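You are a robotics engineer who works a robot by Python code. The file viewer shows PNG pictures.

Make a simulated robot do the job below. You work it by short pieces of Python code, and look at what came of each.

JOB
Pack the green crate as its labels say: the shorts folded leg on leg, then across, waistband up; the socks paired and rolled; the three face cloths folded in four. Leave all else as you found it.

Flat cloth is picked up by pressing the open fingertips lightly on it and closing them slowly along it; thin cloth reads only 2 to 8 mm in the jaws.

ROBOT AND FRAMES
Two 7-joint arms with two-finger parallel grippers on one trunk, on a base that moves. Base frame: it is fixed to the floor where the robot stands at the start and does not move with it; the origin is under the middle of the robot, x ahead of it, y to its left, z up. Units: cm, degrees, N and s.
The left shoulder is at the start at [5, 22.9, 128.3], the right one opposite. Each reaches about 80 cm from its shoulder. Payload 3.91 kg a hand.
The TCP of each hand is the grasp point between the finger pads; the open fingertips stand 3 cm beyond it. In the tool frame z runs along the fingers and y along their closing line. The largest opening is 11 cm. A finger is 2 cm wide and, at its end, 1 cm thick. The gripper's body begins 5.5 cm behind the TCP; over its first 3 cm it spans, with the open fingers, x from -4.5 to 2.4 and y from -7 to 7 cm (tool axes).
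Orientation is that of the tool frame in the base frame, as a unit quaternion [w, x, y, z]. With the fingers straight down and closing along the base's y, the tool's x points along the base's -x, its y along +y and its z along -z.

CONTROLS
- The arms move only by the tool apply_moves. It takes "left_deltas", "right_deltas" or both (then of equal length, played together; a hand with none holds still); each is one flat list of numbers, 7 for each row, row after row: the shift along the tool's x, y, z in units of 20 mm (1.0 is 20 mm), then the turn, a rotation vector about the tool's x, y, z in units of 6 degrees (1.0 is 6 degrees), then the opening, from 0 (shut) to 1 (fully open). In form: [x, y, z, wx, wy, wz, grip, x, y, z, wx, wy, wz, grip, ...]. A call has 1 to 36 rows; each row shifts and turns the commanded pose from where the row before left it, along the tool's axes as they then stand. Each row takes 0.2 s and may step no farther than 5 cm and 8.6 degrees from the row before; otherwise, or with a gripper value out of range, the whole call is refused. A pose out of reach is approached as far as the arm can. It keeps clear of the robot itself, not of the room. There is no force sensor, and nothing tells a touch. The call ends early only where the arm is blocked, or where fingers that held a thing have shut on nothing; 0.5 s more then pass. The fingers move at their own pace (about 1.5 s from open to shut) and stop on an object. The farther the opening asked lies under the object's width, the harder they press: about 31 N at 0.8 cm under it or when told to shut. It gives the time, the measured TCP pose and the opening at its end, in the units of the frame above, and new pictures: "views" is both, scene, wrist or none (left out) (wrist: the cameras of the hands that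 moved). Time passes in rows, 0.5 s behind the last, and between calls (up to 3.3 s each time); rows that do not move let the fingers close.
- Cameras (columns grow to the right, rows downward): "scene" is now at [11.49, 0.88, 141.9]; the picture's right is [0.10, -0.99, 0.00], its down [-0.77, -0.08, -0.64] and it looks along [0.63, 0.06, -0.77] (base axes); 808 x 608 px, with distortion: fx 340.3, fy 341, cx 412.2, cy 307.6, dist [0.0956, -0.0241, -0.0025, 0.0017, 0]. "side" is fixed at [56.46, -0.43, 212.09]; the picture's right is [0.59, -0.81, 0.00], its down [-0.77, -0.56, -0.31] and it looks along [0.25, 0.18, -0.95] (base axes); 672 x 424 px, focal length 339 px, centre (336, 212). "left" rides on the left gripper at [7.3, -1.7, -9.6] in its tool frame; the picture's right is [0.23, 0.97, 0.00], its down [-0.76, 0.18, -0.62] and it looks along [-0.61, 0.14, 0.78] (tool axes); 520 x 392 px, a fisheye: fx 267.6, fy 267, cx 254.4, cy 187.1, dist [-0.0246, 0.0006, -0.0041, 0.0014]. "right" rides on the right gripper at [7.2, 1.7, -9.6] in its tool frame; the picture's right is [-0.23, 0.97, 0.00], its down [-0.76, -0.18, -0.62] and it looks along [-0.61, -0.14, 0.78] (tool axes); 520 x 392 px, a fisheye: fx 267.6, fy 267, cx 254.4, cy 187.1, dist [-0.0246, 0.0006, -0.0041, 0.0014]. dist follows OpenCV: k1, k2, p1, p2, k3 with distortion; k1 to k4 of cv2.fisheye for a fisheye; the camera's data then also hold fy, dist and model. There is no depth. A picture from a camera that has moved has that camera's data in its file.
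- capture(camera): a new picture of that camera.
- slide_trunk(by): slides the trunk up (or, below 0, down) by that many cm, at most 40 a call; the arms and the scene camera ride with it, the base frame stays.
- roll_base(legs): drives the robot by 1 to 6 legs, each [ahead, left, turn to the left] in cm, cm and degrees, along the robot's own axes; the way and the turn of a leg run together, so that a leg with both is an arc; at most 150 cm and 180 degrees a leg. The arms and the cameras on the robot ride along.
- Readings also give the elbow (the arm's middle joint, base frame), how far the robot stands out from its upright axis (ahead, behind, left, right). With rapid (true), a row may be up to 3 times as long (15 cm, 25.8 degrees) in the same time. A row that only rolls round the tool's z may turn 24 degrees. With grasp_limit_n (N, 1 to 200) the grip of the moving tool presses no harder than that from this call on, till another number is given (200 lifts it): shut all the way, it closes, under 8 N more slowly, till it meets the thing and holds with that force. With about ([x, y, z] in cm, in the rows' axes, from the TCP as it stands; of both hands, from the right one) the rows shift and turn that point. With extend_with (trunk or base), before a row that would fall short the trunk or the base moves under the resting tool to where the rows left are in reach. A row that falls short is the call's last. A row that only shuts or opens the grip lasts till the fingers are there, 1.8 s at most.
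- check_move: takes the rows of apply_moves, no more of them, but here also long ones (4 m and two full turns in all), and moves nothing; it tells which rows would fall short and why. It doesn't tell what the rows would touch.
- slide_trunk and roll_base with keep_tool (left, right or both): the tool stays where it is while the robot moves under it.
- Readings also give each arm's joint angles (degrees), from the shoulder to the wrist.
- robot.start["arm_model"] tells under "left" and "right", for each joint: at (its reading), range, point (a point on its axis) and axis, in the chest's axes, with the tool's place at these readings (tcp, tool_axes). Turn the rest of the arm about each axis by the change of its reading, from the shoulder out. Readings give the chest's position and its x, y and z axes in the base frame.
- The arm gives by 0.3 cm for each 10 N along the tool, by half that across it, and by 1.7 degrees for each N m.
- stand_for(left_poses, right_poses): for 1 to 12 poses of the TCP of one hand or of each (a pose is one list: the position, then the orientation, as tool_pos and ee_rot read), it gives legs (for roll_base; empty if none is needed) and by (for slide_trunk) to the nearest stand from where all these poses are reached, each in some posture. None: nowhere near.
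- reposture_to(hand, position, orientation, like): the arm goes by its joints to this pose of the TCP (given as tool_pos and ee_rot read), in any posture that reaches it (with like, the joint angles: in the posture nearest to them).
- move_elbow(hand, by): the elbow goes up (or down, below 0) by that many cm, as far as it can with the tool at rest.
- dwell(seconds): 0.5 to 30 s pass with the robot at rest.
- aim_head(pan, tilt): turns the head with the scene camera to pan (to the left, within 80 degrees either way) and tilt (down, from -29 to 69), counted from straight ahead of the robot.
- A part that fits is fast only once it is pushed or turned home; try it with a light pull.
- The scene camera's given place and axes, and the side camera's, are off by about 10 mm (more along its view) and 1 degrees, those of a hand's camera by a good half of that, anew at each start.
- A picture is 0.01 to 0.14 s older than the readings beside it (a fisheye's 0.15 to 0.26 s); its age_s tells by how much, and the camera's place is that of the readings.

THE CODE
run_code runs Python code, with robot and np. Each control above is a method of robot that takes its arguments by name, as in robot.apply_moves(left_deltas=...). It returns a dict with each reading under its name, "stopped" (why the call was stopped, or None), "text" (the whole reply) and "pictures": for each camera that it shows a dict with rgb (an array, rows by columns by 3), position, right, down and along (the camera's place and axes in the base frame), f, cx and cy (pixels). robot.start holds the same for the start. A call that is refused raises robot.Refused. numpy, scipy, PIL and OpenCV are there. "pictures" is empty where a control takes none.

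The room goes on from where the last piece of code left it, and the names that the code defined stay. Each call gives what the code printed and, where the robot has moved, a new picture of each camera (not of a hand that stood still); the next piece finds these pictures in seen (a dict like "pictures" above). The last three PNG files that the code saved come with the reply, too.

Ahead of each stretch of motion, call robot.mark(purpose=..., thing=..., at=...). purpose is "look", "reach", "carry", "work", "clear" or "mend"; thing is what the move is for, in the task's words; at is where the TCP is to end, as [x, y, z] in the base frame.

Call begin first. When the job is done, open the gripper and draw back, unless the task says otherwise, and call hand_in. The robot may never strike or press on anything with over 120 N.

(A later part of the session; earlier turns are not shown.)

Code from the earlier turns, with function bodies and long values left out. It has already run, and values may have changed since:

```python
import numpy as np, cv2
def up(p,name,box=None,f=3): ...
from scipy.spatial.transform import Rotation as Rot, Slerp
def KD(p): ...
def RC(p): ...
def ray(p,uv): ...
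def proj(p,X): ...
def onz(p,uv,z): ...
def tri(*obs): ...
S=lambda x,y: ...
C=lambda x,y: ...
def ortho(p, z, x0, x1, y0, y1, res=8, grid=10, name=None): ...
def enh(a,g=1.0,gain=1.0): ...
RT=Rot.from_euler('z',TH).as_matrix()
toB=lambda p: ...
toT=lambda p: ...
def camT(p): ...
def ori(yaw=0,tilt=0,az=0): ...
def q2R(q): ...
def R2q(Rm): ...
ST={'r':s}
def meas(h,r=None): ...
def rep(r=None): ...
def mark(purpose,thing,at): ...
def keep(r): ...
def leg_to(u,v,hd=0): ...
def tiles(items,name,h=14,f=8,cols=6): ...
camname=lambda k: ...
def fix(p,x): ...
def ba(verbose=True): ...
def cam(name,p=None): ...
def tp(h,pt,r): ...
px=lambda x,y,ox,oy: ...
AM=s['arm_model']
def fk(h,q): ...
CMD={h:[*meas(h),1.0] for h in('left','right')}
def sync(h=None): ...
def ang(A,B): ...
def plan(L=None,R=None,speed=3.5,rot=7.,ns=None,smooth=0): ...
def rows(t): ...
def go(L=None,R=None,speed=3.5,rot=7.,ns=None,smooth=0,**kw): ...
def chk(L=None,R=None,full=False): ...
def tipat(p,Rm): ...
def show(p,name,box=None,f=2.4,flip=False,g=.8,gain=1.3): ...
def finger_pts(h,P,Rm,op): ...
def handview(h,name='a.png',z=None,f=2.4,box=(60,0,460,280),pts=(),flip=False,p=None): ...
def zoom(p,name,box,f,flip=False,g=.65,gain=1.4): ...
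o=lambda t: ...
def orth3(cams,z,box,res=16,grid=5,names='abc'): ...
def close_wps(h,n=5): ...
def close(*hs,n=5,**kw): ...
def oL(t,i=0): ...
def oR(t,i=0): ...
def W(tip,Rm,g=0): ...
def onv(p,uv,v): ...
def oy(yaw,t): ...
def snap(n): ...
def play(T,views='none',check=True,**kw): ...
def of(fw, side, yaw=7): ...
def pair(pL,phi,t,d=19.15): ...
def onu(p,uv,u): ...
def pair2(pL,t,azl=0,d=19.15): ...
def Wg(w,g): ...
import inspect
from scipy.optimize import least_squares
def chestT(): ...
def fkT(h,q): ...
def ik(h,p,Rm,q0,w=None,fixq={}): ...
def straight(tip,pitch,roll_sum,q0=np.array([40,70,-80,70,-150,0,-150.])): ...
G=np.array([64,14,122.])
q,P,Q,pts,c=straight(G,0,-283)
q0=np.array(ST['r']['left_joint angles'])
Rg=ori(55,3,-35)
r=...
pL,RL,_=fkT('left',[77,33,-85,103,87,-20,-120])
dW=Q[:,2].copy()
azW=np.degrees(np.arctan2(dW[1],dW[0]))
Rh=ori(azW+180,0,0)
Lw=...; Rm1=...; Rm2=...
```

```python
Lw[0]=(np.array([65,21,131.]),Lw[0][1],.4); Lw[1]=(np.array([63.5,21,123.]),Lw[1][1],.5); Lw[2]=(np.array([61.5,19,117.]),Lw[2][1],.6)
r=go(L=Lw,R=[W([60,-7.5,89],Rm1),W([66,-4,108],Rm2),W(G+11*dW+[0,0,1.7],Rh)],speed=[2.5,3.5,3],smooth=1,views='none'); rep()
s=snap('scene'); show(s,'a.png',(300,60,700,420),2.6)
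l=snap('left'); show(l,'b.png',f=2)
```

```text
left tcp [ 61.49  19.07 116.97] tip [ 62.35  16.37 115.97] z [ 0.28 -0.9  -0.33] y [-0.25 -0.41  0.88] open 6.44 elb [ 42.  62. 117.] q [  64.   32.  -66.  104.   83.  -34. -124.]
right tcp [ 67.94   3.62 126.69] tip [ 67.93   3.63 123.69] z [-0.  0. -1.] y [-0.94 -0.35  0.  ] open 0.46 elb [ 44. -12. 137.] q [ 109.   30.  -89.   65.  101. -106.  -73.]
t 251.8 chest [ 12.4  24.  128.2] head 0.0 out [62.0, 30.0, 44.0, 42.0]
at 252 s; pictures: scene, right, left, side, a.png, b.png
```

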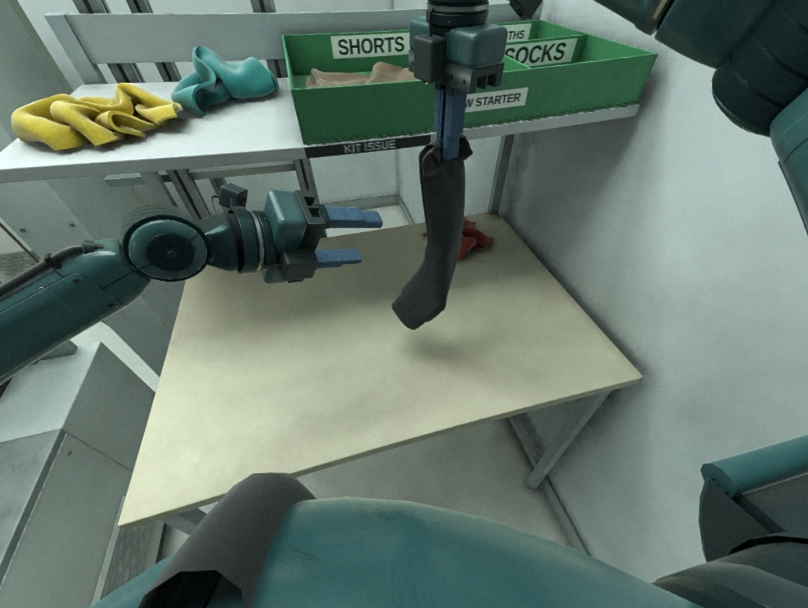

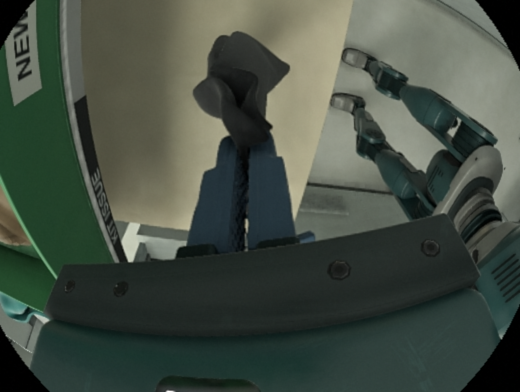

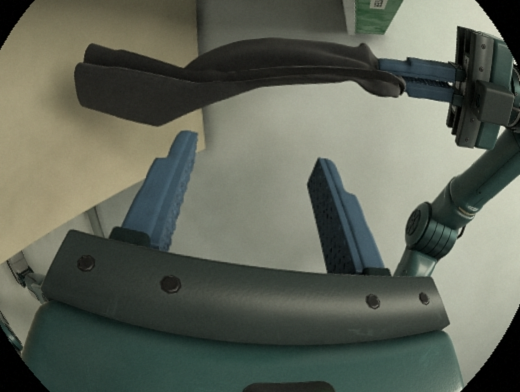

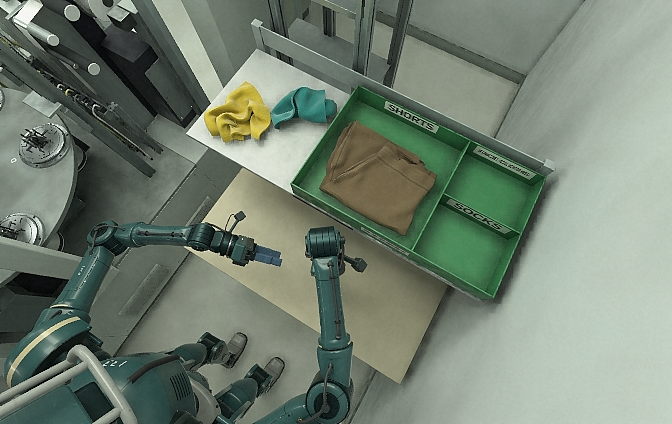

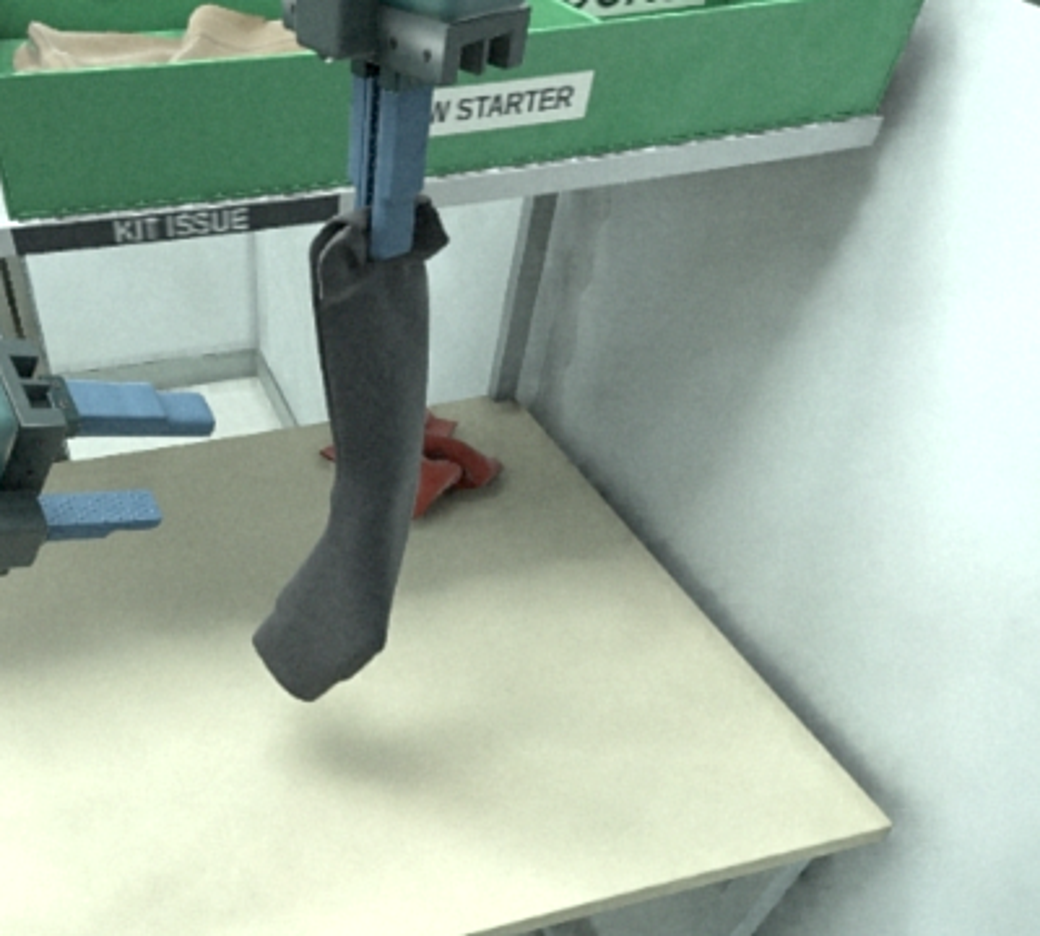

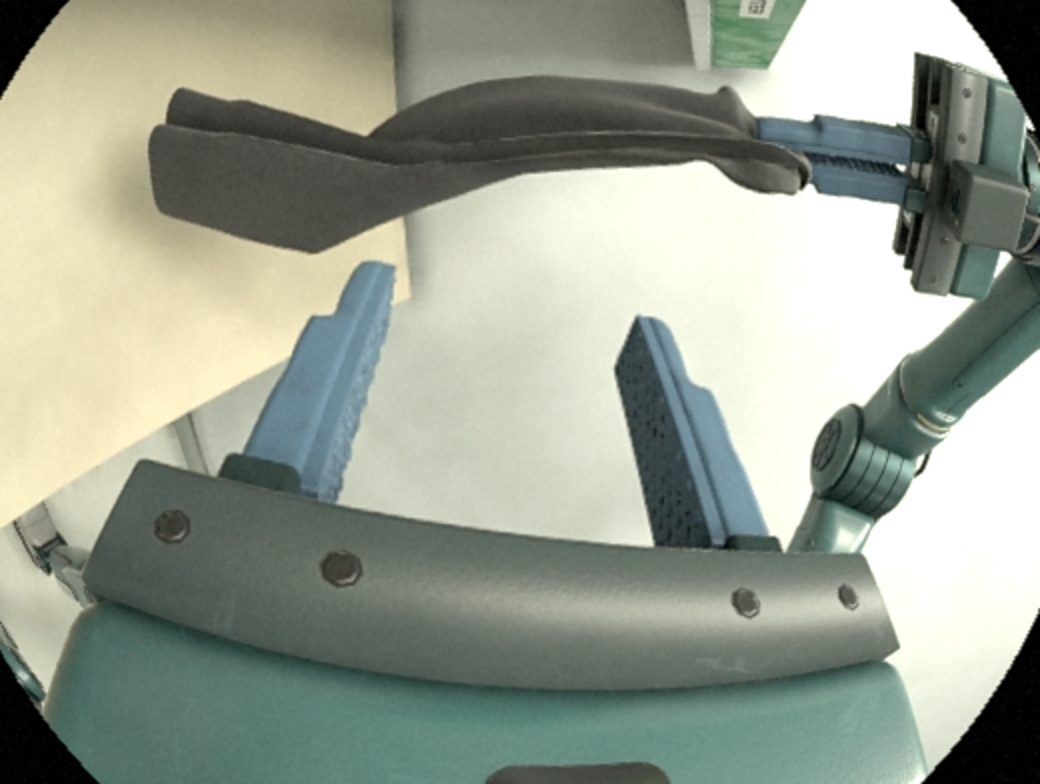

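```python
q0=np.array(ST['r']['left_joint angles']); mx=0
for t in np.linspace(0,1,11):
    p,Rm,pt=fkT('left',q0+(q-q0)*t)
    ext=[p+Rm@np.array(x) for x in([0,0,3],[10,-2,-9.6],[-4.5,7,-5.5],[-4.5,-7,-5.5],[2.4,7,-5.5],[2.4,-7,-5.5])]
    mx=max(mx,max(e[0] for e in ext)); print(round(t,1),ext[0].round(0),'maxu',round(max(e[0] for e in ext),1))
def repo(h,p,Rm,like):
    r=keep(robot.reposture_to(hand=h,position=[float(x) for x in toB(p)],orientation=[float(x) for x in R2q(RT@Rm)],like=[float(x) for x in like])); sync(h); return r
if mx<76:
    mark('reach','pair of socks (under the toes, to roll them)',P)
    r=repo('left',P,Q,q); print(r['text'][:300]); rep()
    l=snap('left'); show(l,'b.png',f=2); s=snap('scene'); show(s,'a.png',(300,60,700,420),2.6)
```

```text
0.0 [ 62.  16. 116.] maxu 68.5
0.1 [ 66.  18. 116.] maxu 68.6
0.2 [ 69.  19. 119.] maxu 70.1
0.3 [ 71.  19. 122.] maxu 70.9
0.4 [ 71.  19. 124.] maxu 71.3
0.5 [ 70.  18. 127.] maxu 70.1
0.6 [ 68.  17. 128.] maxu 67.7
0.7 [ 66.  16. 127.] maxu 68.2
0.8 [ 64.  15. 126.] maxu 68.7
0.9 [ 64.  14. 124.] maxu 68.5
1.0 [ 64.  14. 122.] maxu 67.6
clock: 257.9
left_tool_pos: [61.0, 22.85, 121.93]
left_ee_rot: [0.607, 0.386, 0.592, -0.363]
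left_opening: 6.44
left_joint angles: [77.6, 32.7, -86.0, 102.5, -122.8, -0.5, -160.2]
left_elbow: [37.72, 66.0, 122.51]
right_tool_pos: [67.26, 10.22, 126.66]
right_ee_rot: [-0.001, 0.849, -0.528, -0.002]
r
left tcp [ 62.94  16.79 121.93] tip [ 63.99  13.98 121.93] z [ 0.35 -0.94  0.  ] y [0.94 0.35 0.04] open 6.44 elb [ 44.  62. 123.] q [  78.   33.  -86.  102. -123.   -0. -160.]
right tcp [ 67.94   3.61 126.66] tip [ 67.93   3.62 123.66] z [-0.  0. -1.] y [-0.94 -0.35  0.  ] open 0.46 elb [ 44. -12. 137.] q [ 109.   30.  -89.   65.  101. -106.  -73.]
t 257.9 chest [ 12.4  24.  128.2] head 0.0 out [62.0, 30.0, 44.0, 42.0]
at 258 s; pictures: scene, left, side, b.png, a.png
```

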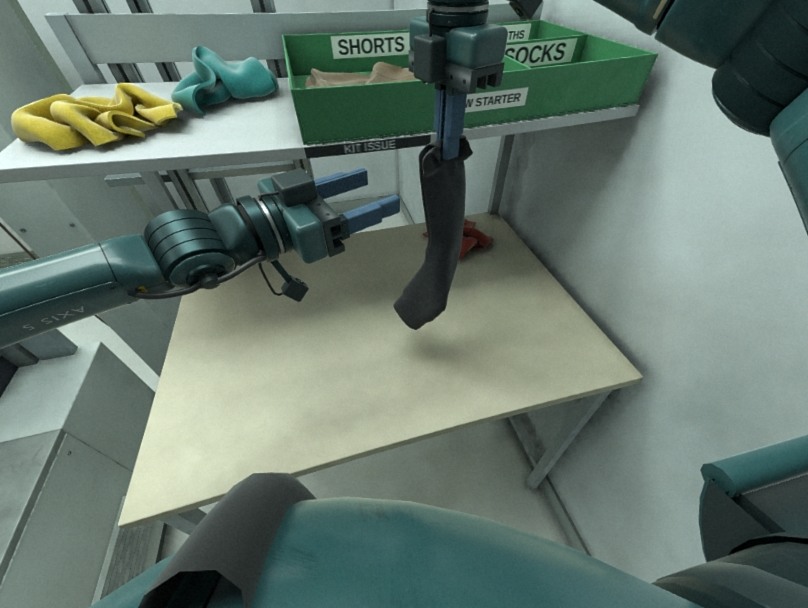

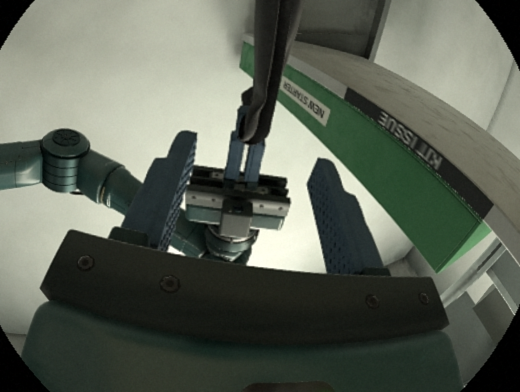

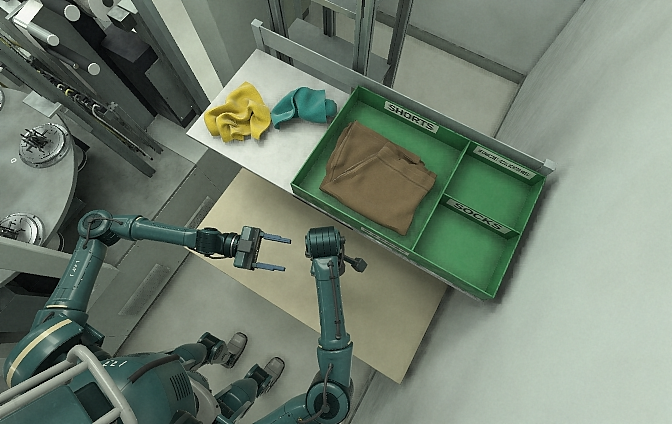

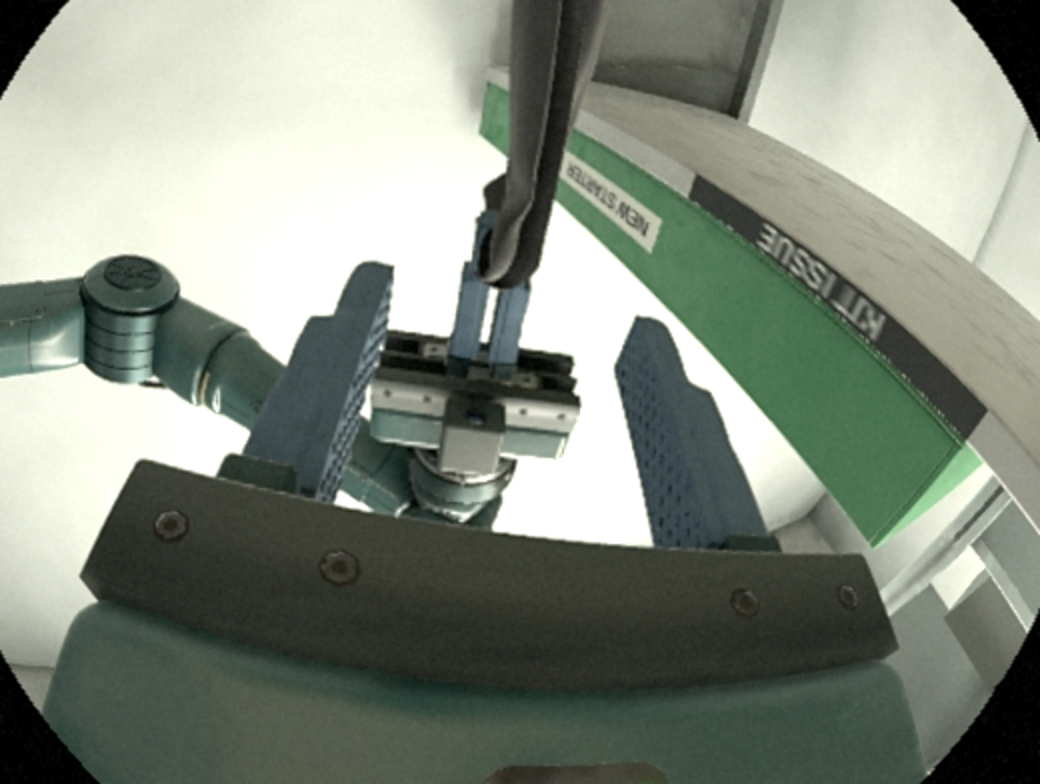

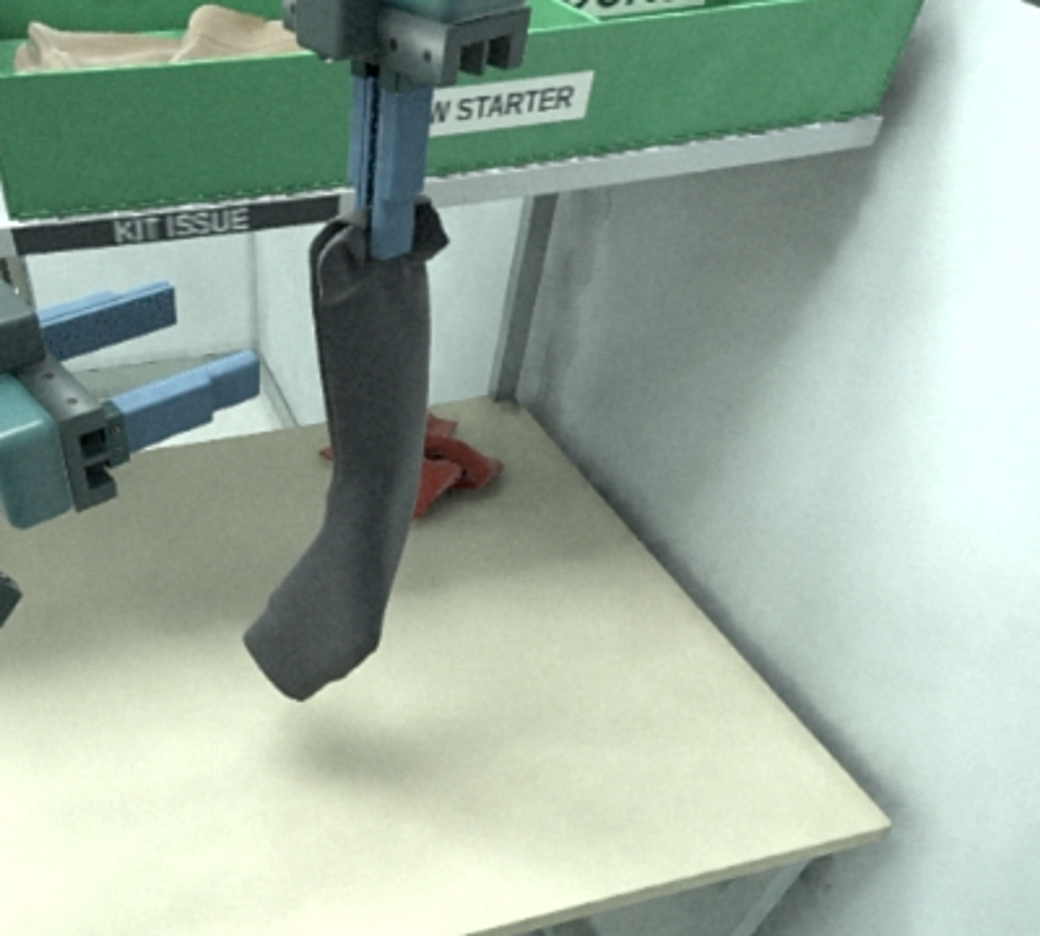

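```python
def onplane(p,uv,X0,n):
    d=ray(p,uv)[0]; t=(np.array(X0)-p['position'])@n/(d@n); return p['position']+t*d
nW=np.array([-dW[1],dW[0],0]); tipR=CMD['right'][0]-[0,0,3]
for nm,xy in dict(topL=(312,250),topR=(445,240),L=(315,300),R=(428,300),L2=(328,420),R2=(424,420),inst=(330,500),heel=(405,550),cuffL=(244,638),cuffR=(302,700),tip=(390,258)).items():
    X=onplane(s,(300+xy[0]/2.6-.5,60+xy[1]/2.6-.5),tipR,nW); print(nm,round((X-tipR)@dW,1),round(X[2],1))
c=robot.check_move(left_deltas=[0,0,0,0,0,4,.6]*26); print(c['text'][:700])
```

```text
topL -4.4 124.4
topR 4.7 122.7
L -4.2 121.9
R 3.9 119.6
L2 -3.1 114.5
R2 4.8 111.6
inst -2.7 108.6
heel 4.5 100.9
cuffL -9.8 100.2
cuffR -4.8 90.4
tip 0.8 122.7
left hand would fall short: row 3, 4, 5, 6, 7, 8, 9, 10, 11, 16, 17, 18, 19, 20, 21, 22, 23 (row 3: joint 5, 7 at its end (1 is at the shoulder); short by 0.2 cm and 18.0 degrees; another posture of the arm reaches the last pose; with extend_with the robot looks for a place from which the rows are in reach)
at 258 s; pictures: scene, side
```

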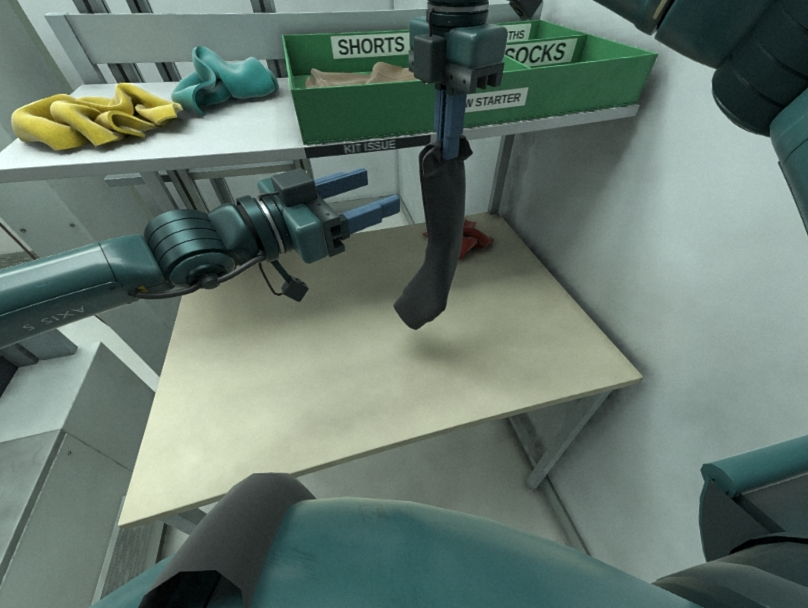

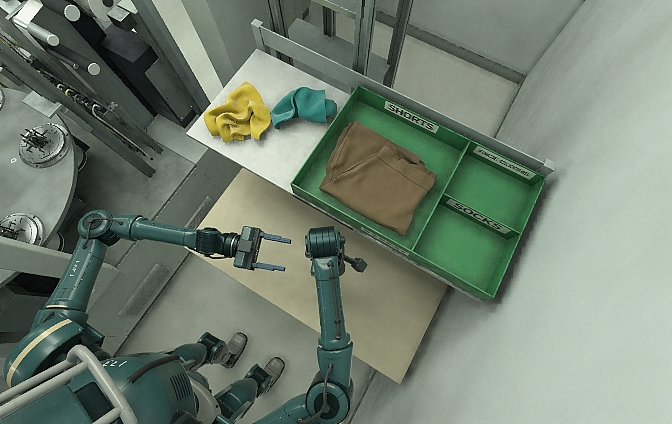

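```python
c=robot.check_move(left_deltas=[0,0,0,0,0,-4,.6]*26); print(c['text'][:700])
c=robot.check_move(left_deltas=[0,0,0,0,0,-3,.6]*34); print(c['text'][:700])
```

```text
left hand would fall short: row 26 (row 26: joint 5, 7 at its end (1 is at the shoulder); short by 0.1 cm and 4.0 degrees; another posture of the arm reaches the last pose; with extend_with the robot looks for a place from which the rows are in reach)
every row is in reach
at 258 s; pictures: scene, side
```

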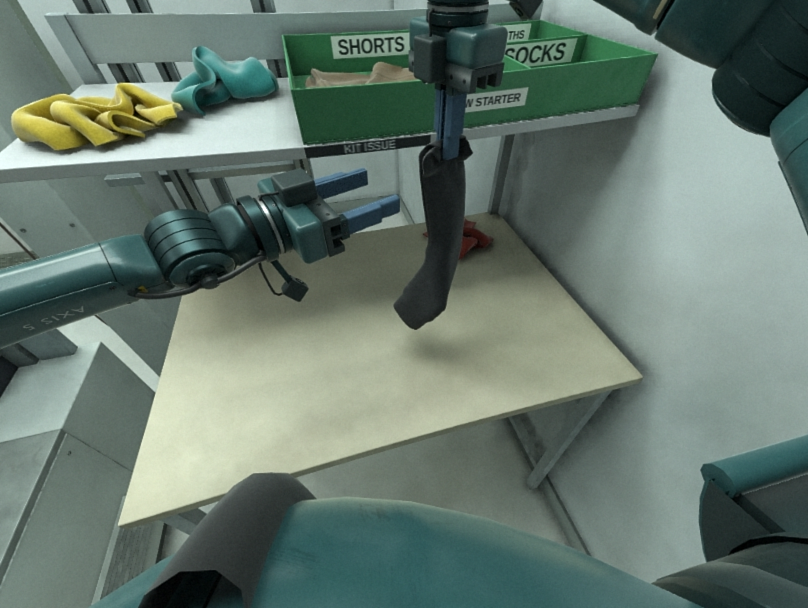

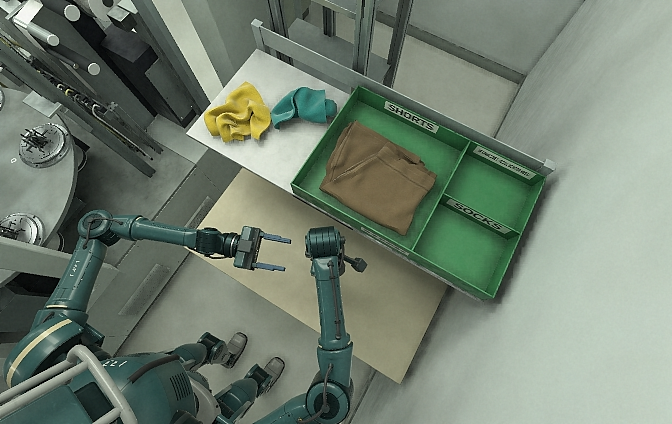

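```python
mark('carry','pair of socks into the left jaws',G-.9*dW+[0,0,4.8])
r=go(R=[W(G-.9*dW+[0,0,1.8],Rh)],speed=2,views='none')
l=snap('left'); show(l,'b.png',f=2); s=snap('scene'); show(s,'a.png',(250,60,550,360),3.2); rep()
```

```text
left tcp [ 62.92  16.74 121.97] tip [ 63.97  13.93 121.97] z [ 0.35 -0.94  0.  ] y [0.94 0.35 0.04] open 6.44 elb [ 44.  62. 123.] q [  78.   33.  -86.  102. -123.   -0. -160.]
right tcp [ 63.75  14.76 126.84] tip [ 63.75  14.76 123.84] z [-0. -0. -1.] y [-0.94 -0.35  0.  ] open 0.46 elb [ 46.  -8. 138.] q [ 109.   20.  -87.   73.  105. -104.  -56.]
t 259.9 chest [ 12.4  24.  128.1] head 0.0 out [58.0, 30.0, 44.0, 38.0]
at 260 s; pictures: scene, right, side, b.png, a.png
```

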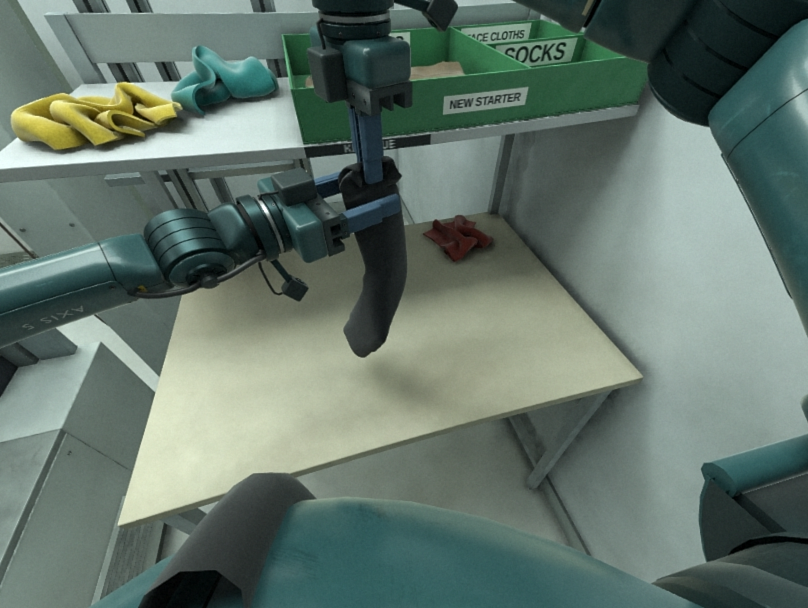

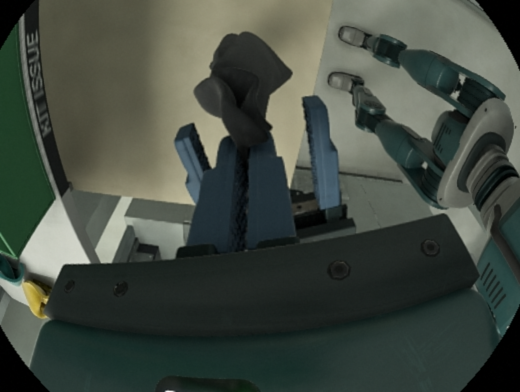

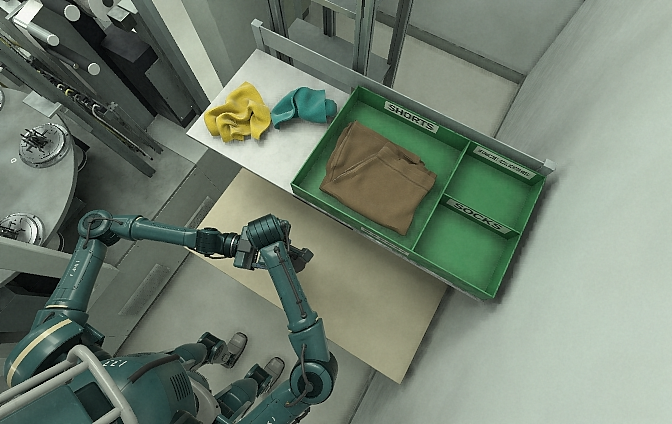

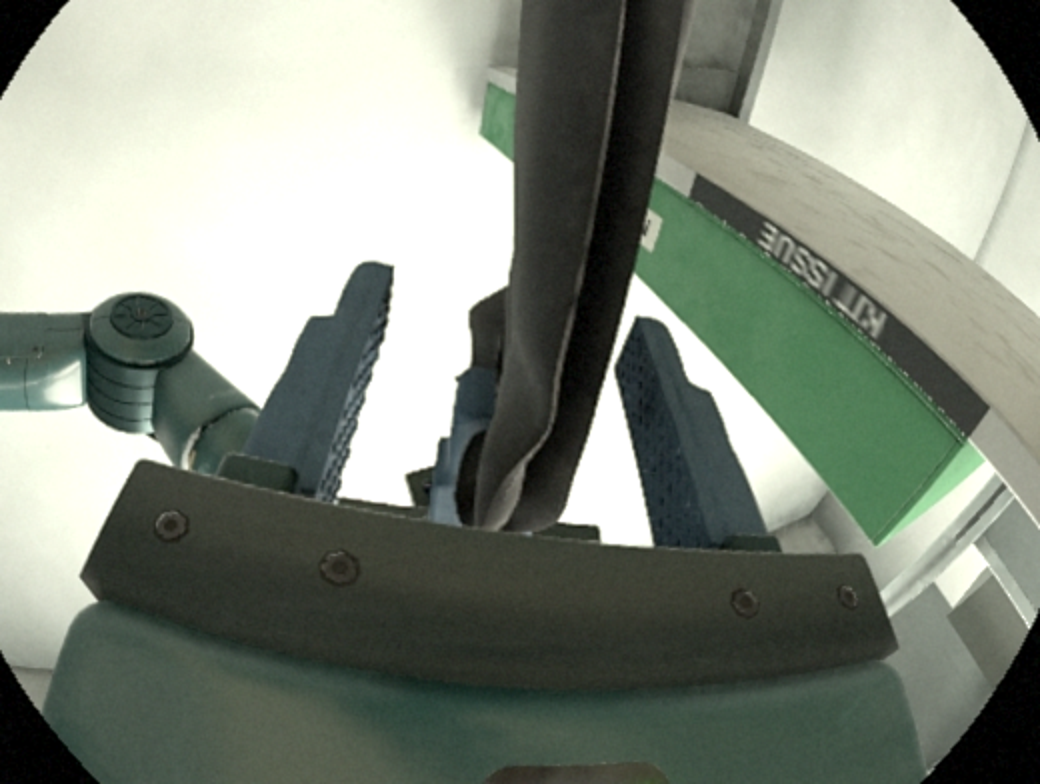

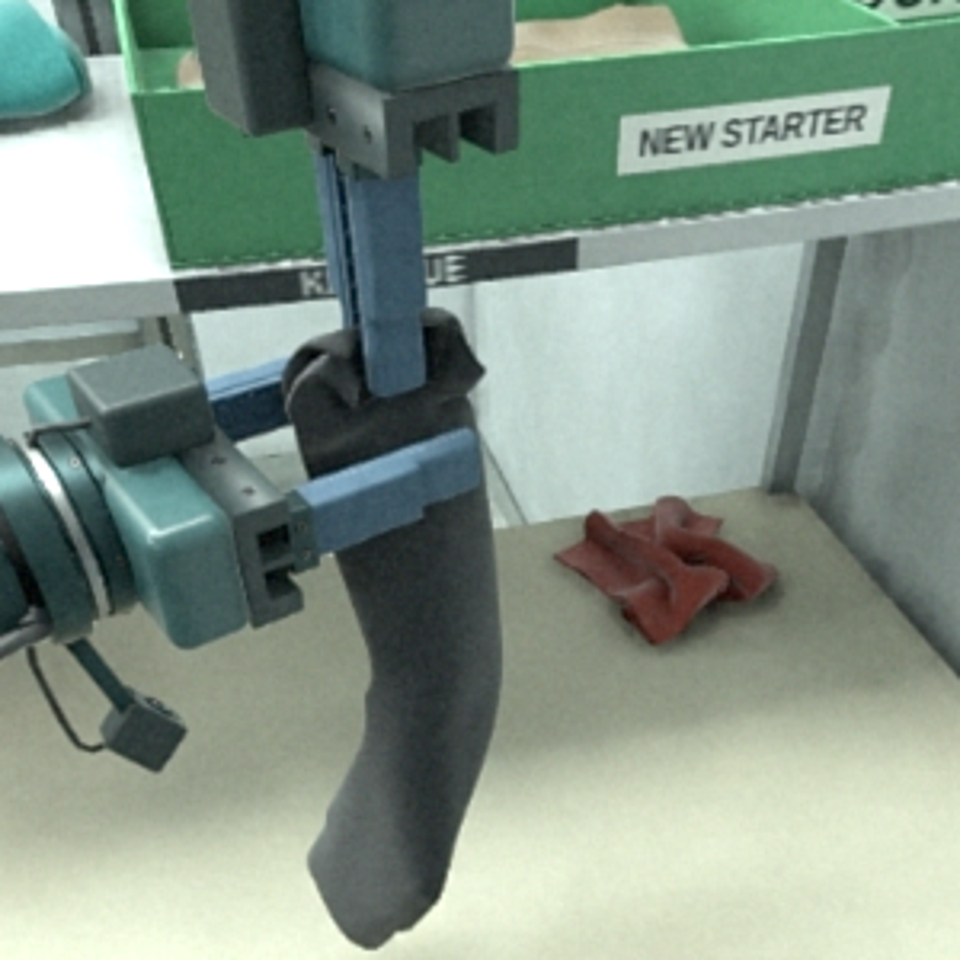

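```python
mark('reach','pair of socks (left grip under the toes)',P)
r=go(L=[(None,None,0)],views='none',check=False); rep()
if r['left_opening']>0.1:
    mark('clear','pair of socks (right hand lets go)',G+4*dW+[0,0,12])
    Rh2=ori(azW+180,8,0)
    r=go(R=[(None,None,.3),W(G+0*dW+[0,0,6],Rh,.45),W(G+4*dW+[0,0,9.5],Rh2,.6)],speed=2.5,views='none'); rep()
    s=snap('scene'); show(s,'a.png',(250,60,550,360),3.2); show(snap('right'),'b.png',f=2)
    c=robot.check_move(left_deltas=[0,0,0,0,0,-3,0]*34); print(c['text'][:700])
```

```text
left tcp [ 63.06  16.84 121.97] tip [ 64.12  14.03 121.97] z [ 0.35 -0.94  0.  ] y [0.93 0.35 0.04] open 0.43 elb [ 44.  62. 122.] q [  77.   33.  -85.  102. -123.    0. -160.]
right tcp [ 63.68  14.75 126.81] tip [ 63.66  14.75 123.81] z [-0.01  0.   -1.  ] y [-0.94 -0.35  0.01] open 0.46 elb [ 46.  -8. 138.] q [ 109.   20.  -87.   73.  105. -105.  -56.]
t 265.7 chest [ 12.4  24.  128.1] head 0.0 out [58.0, 30.0, 44.0, 38.0]
left tcp [ 62.93  16.73 121.97] tip [ 63.99  13.92 121.97] z [ 0.35 -0.94  0.  ] y [0.94 0.35 0.04] open 0.43 elb [ 44.  62. 122.] q [  77.   33.  -86.  102. -123.   -0. -160.]
right tcp [ 65.04  10.18 134.42] tip [ 65.46  10.18 131.45] z [ 0.14  0.   -0.99] y [-0.93 -0.35 -0.13] open 6.64 elb [ 43. -10. 142.] q [ 118.   24.  -89.   70.  105. -105.  -62.]
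t 268.1 chest [ 12.4  24.  128.2] head 0.0 out [58.0, 30.0, 44.0, 40.0]
every row is in reach
at 269 s; pictures: scene, right, left, side, a.png, b.png
```

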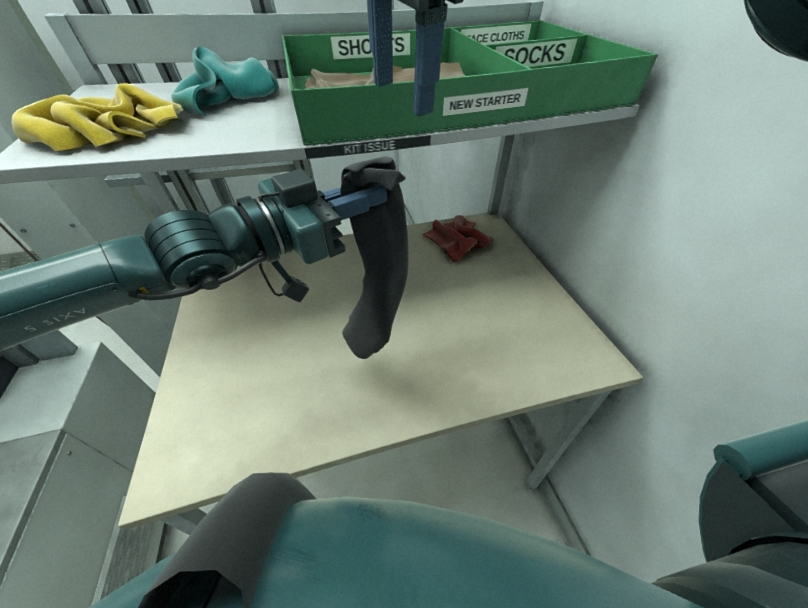

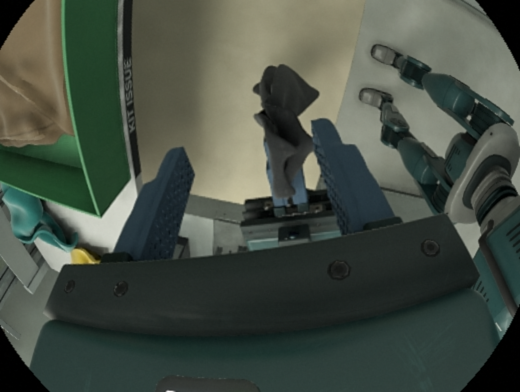

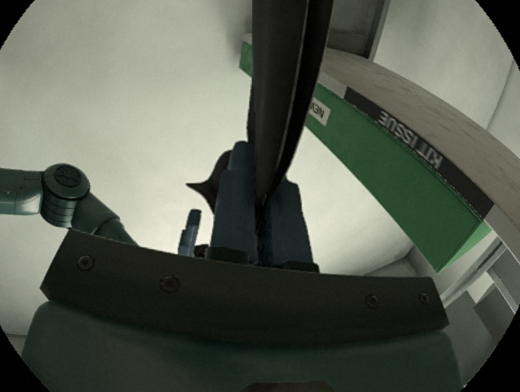

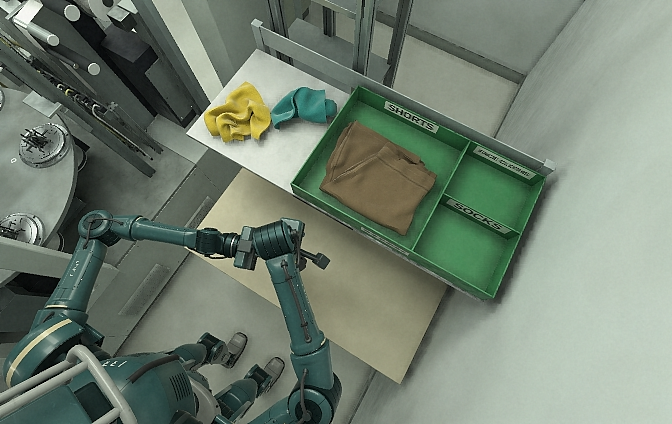

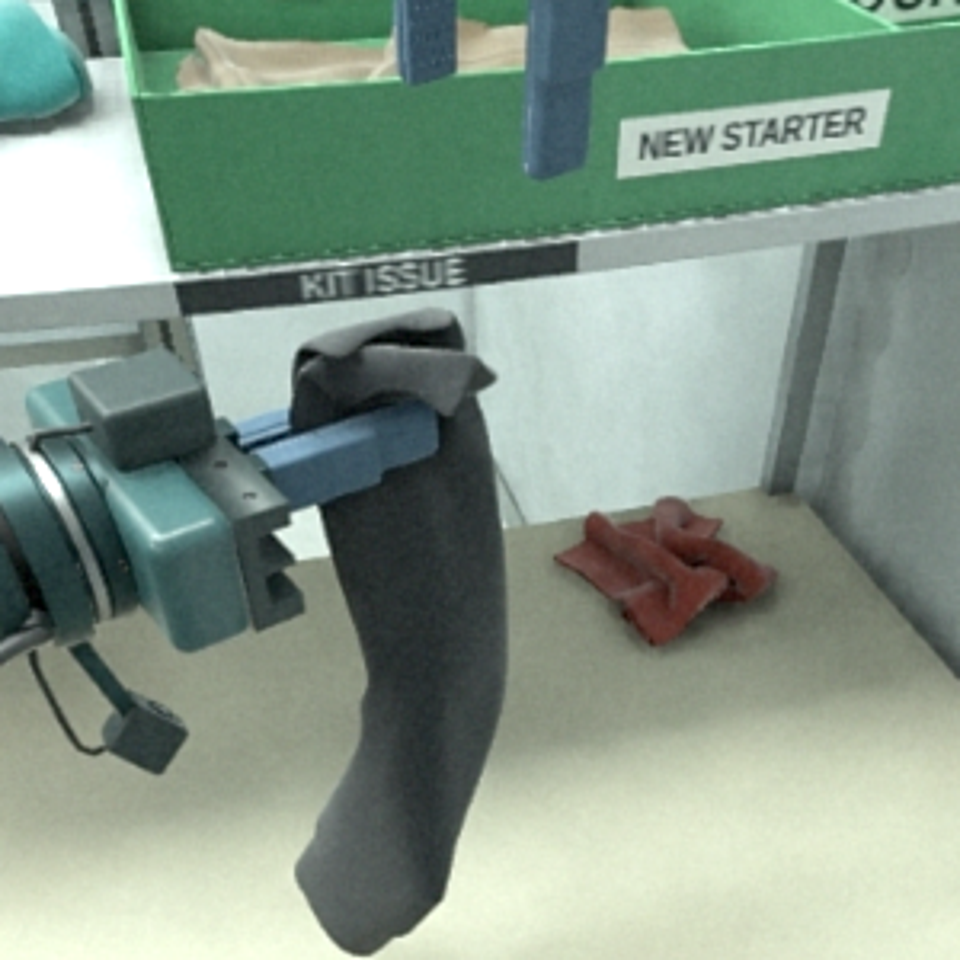

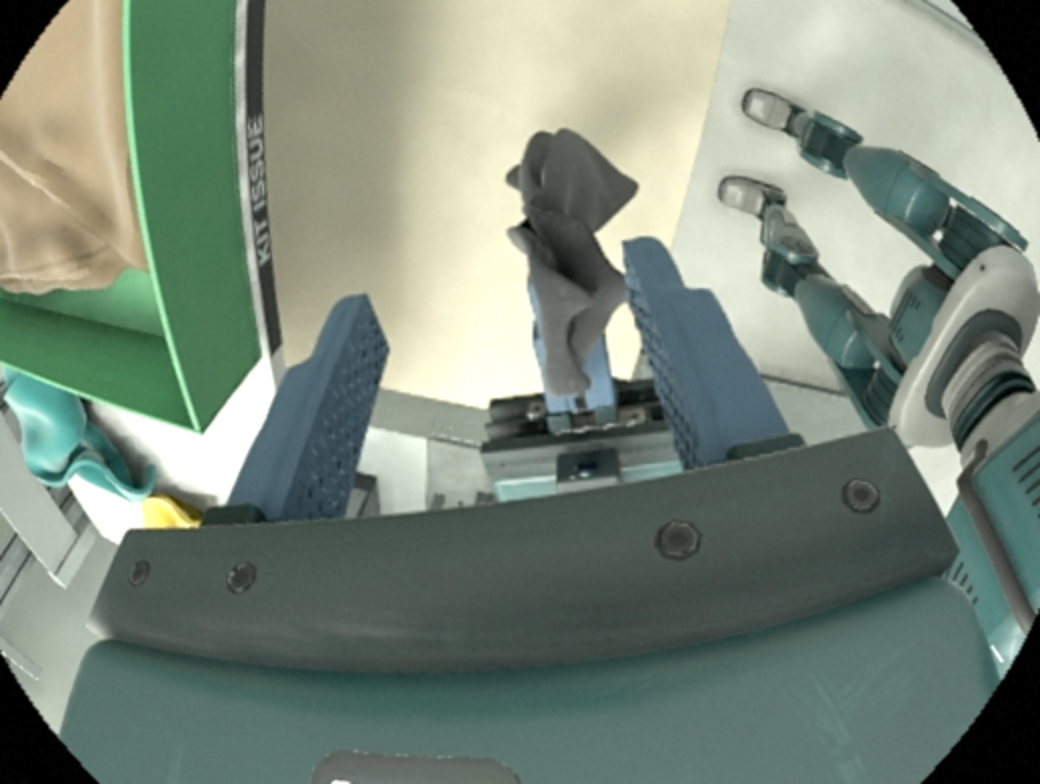

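```python
def spin(h,deg,step=15,g=0):
    n=int(np.ceil(abs(deg)/step)); r=keep(robot.apply_moves(**{h+'_deltas':[0,0,0,0,0,deg/n/6,g]*n},views='none'))
    CMD[h][1]=CMD[h][1]@Rot.from_euler('z',deg,degrees=True).as_matrix(); return r
mark('work','roll the pair of socks',P)
r=spin('left',-315); rep()
s=snap('scene'); show(s,'a.png',(250,60,550,360),3.2); show(snap('right'),'b.png',f=2); show(snap('left'),'c.png',f=2)
```

```text
left tcp [ 62.93  16.74 121.98] tip [ 63.99  13.93 121.98] z [ 0.35 -0.94 -0.  ] y [0.64 0.24 0.73] open 0.41 elb [ 39.  55. 108.] q [  45.   18.  -42.  103. -104.   34.  108.]
right tcp [ 65.03  10.19 134.46] tip [ 65.44  10.19 131.49] z [ 0.14  0.   -0.99] y [-0.93 -0.35 -0.13] open 6.64 elb [ 43. -10. 142.] q [ 118.   24.  -89.   70.  105. -105.  -63.]
t 273.4 chest [ 12.4  24.  128.2] head 0.0 out [58.0, 30.0, 37.0, 40.0]
at 275 s; pictures: scene, left, side, a.png, b.png, c.png
```

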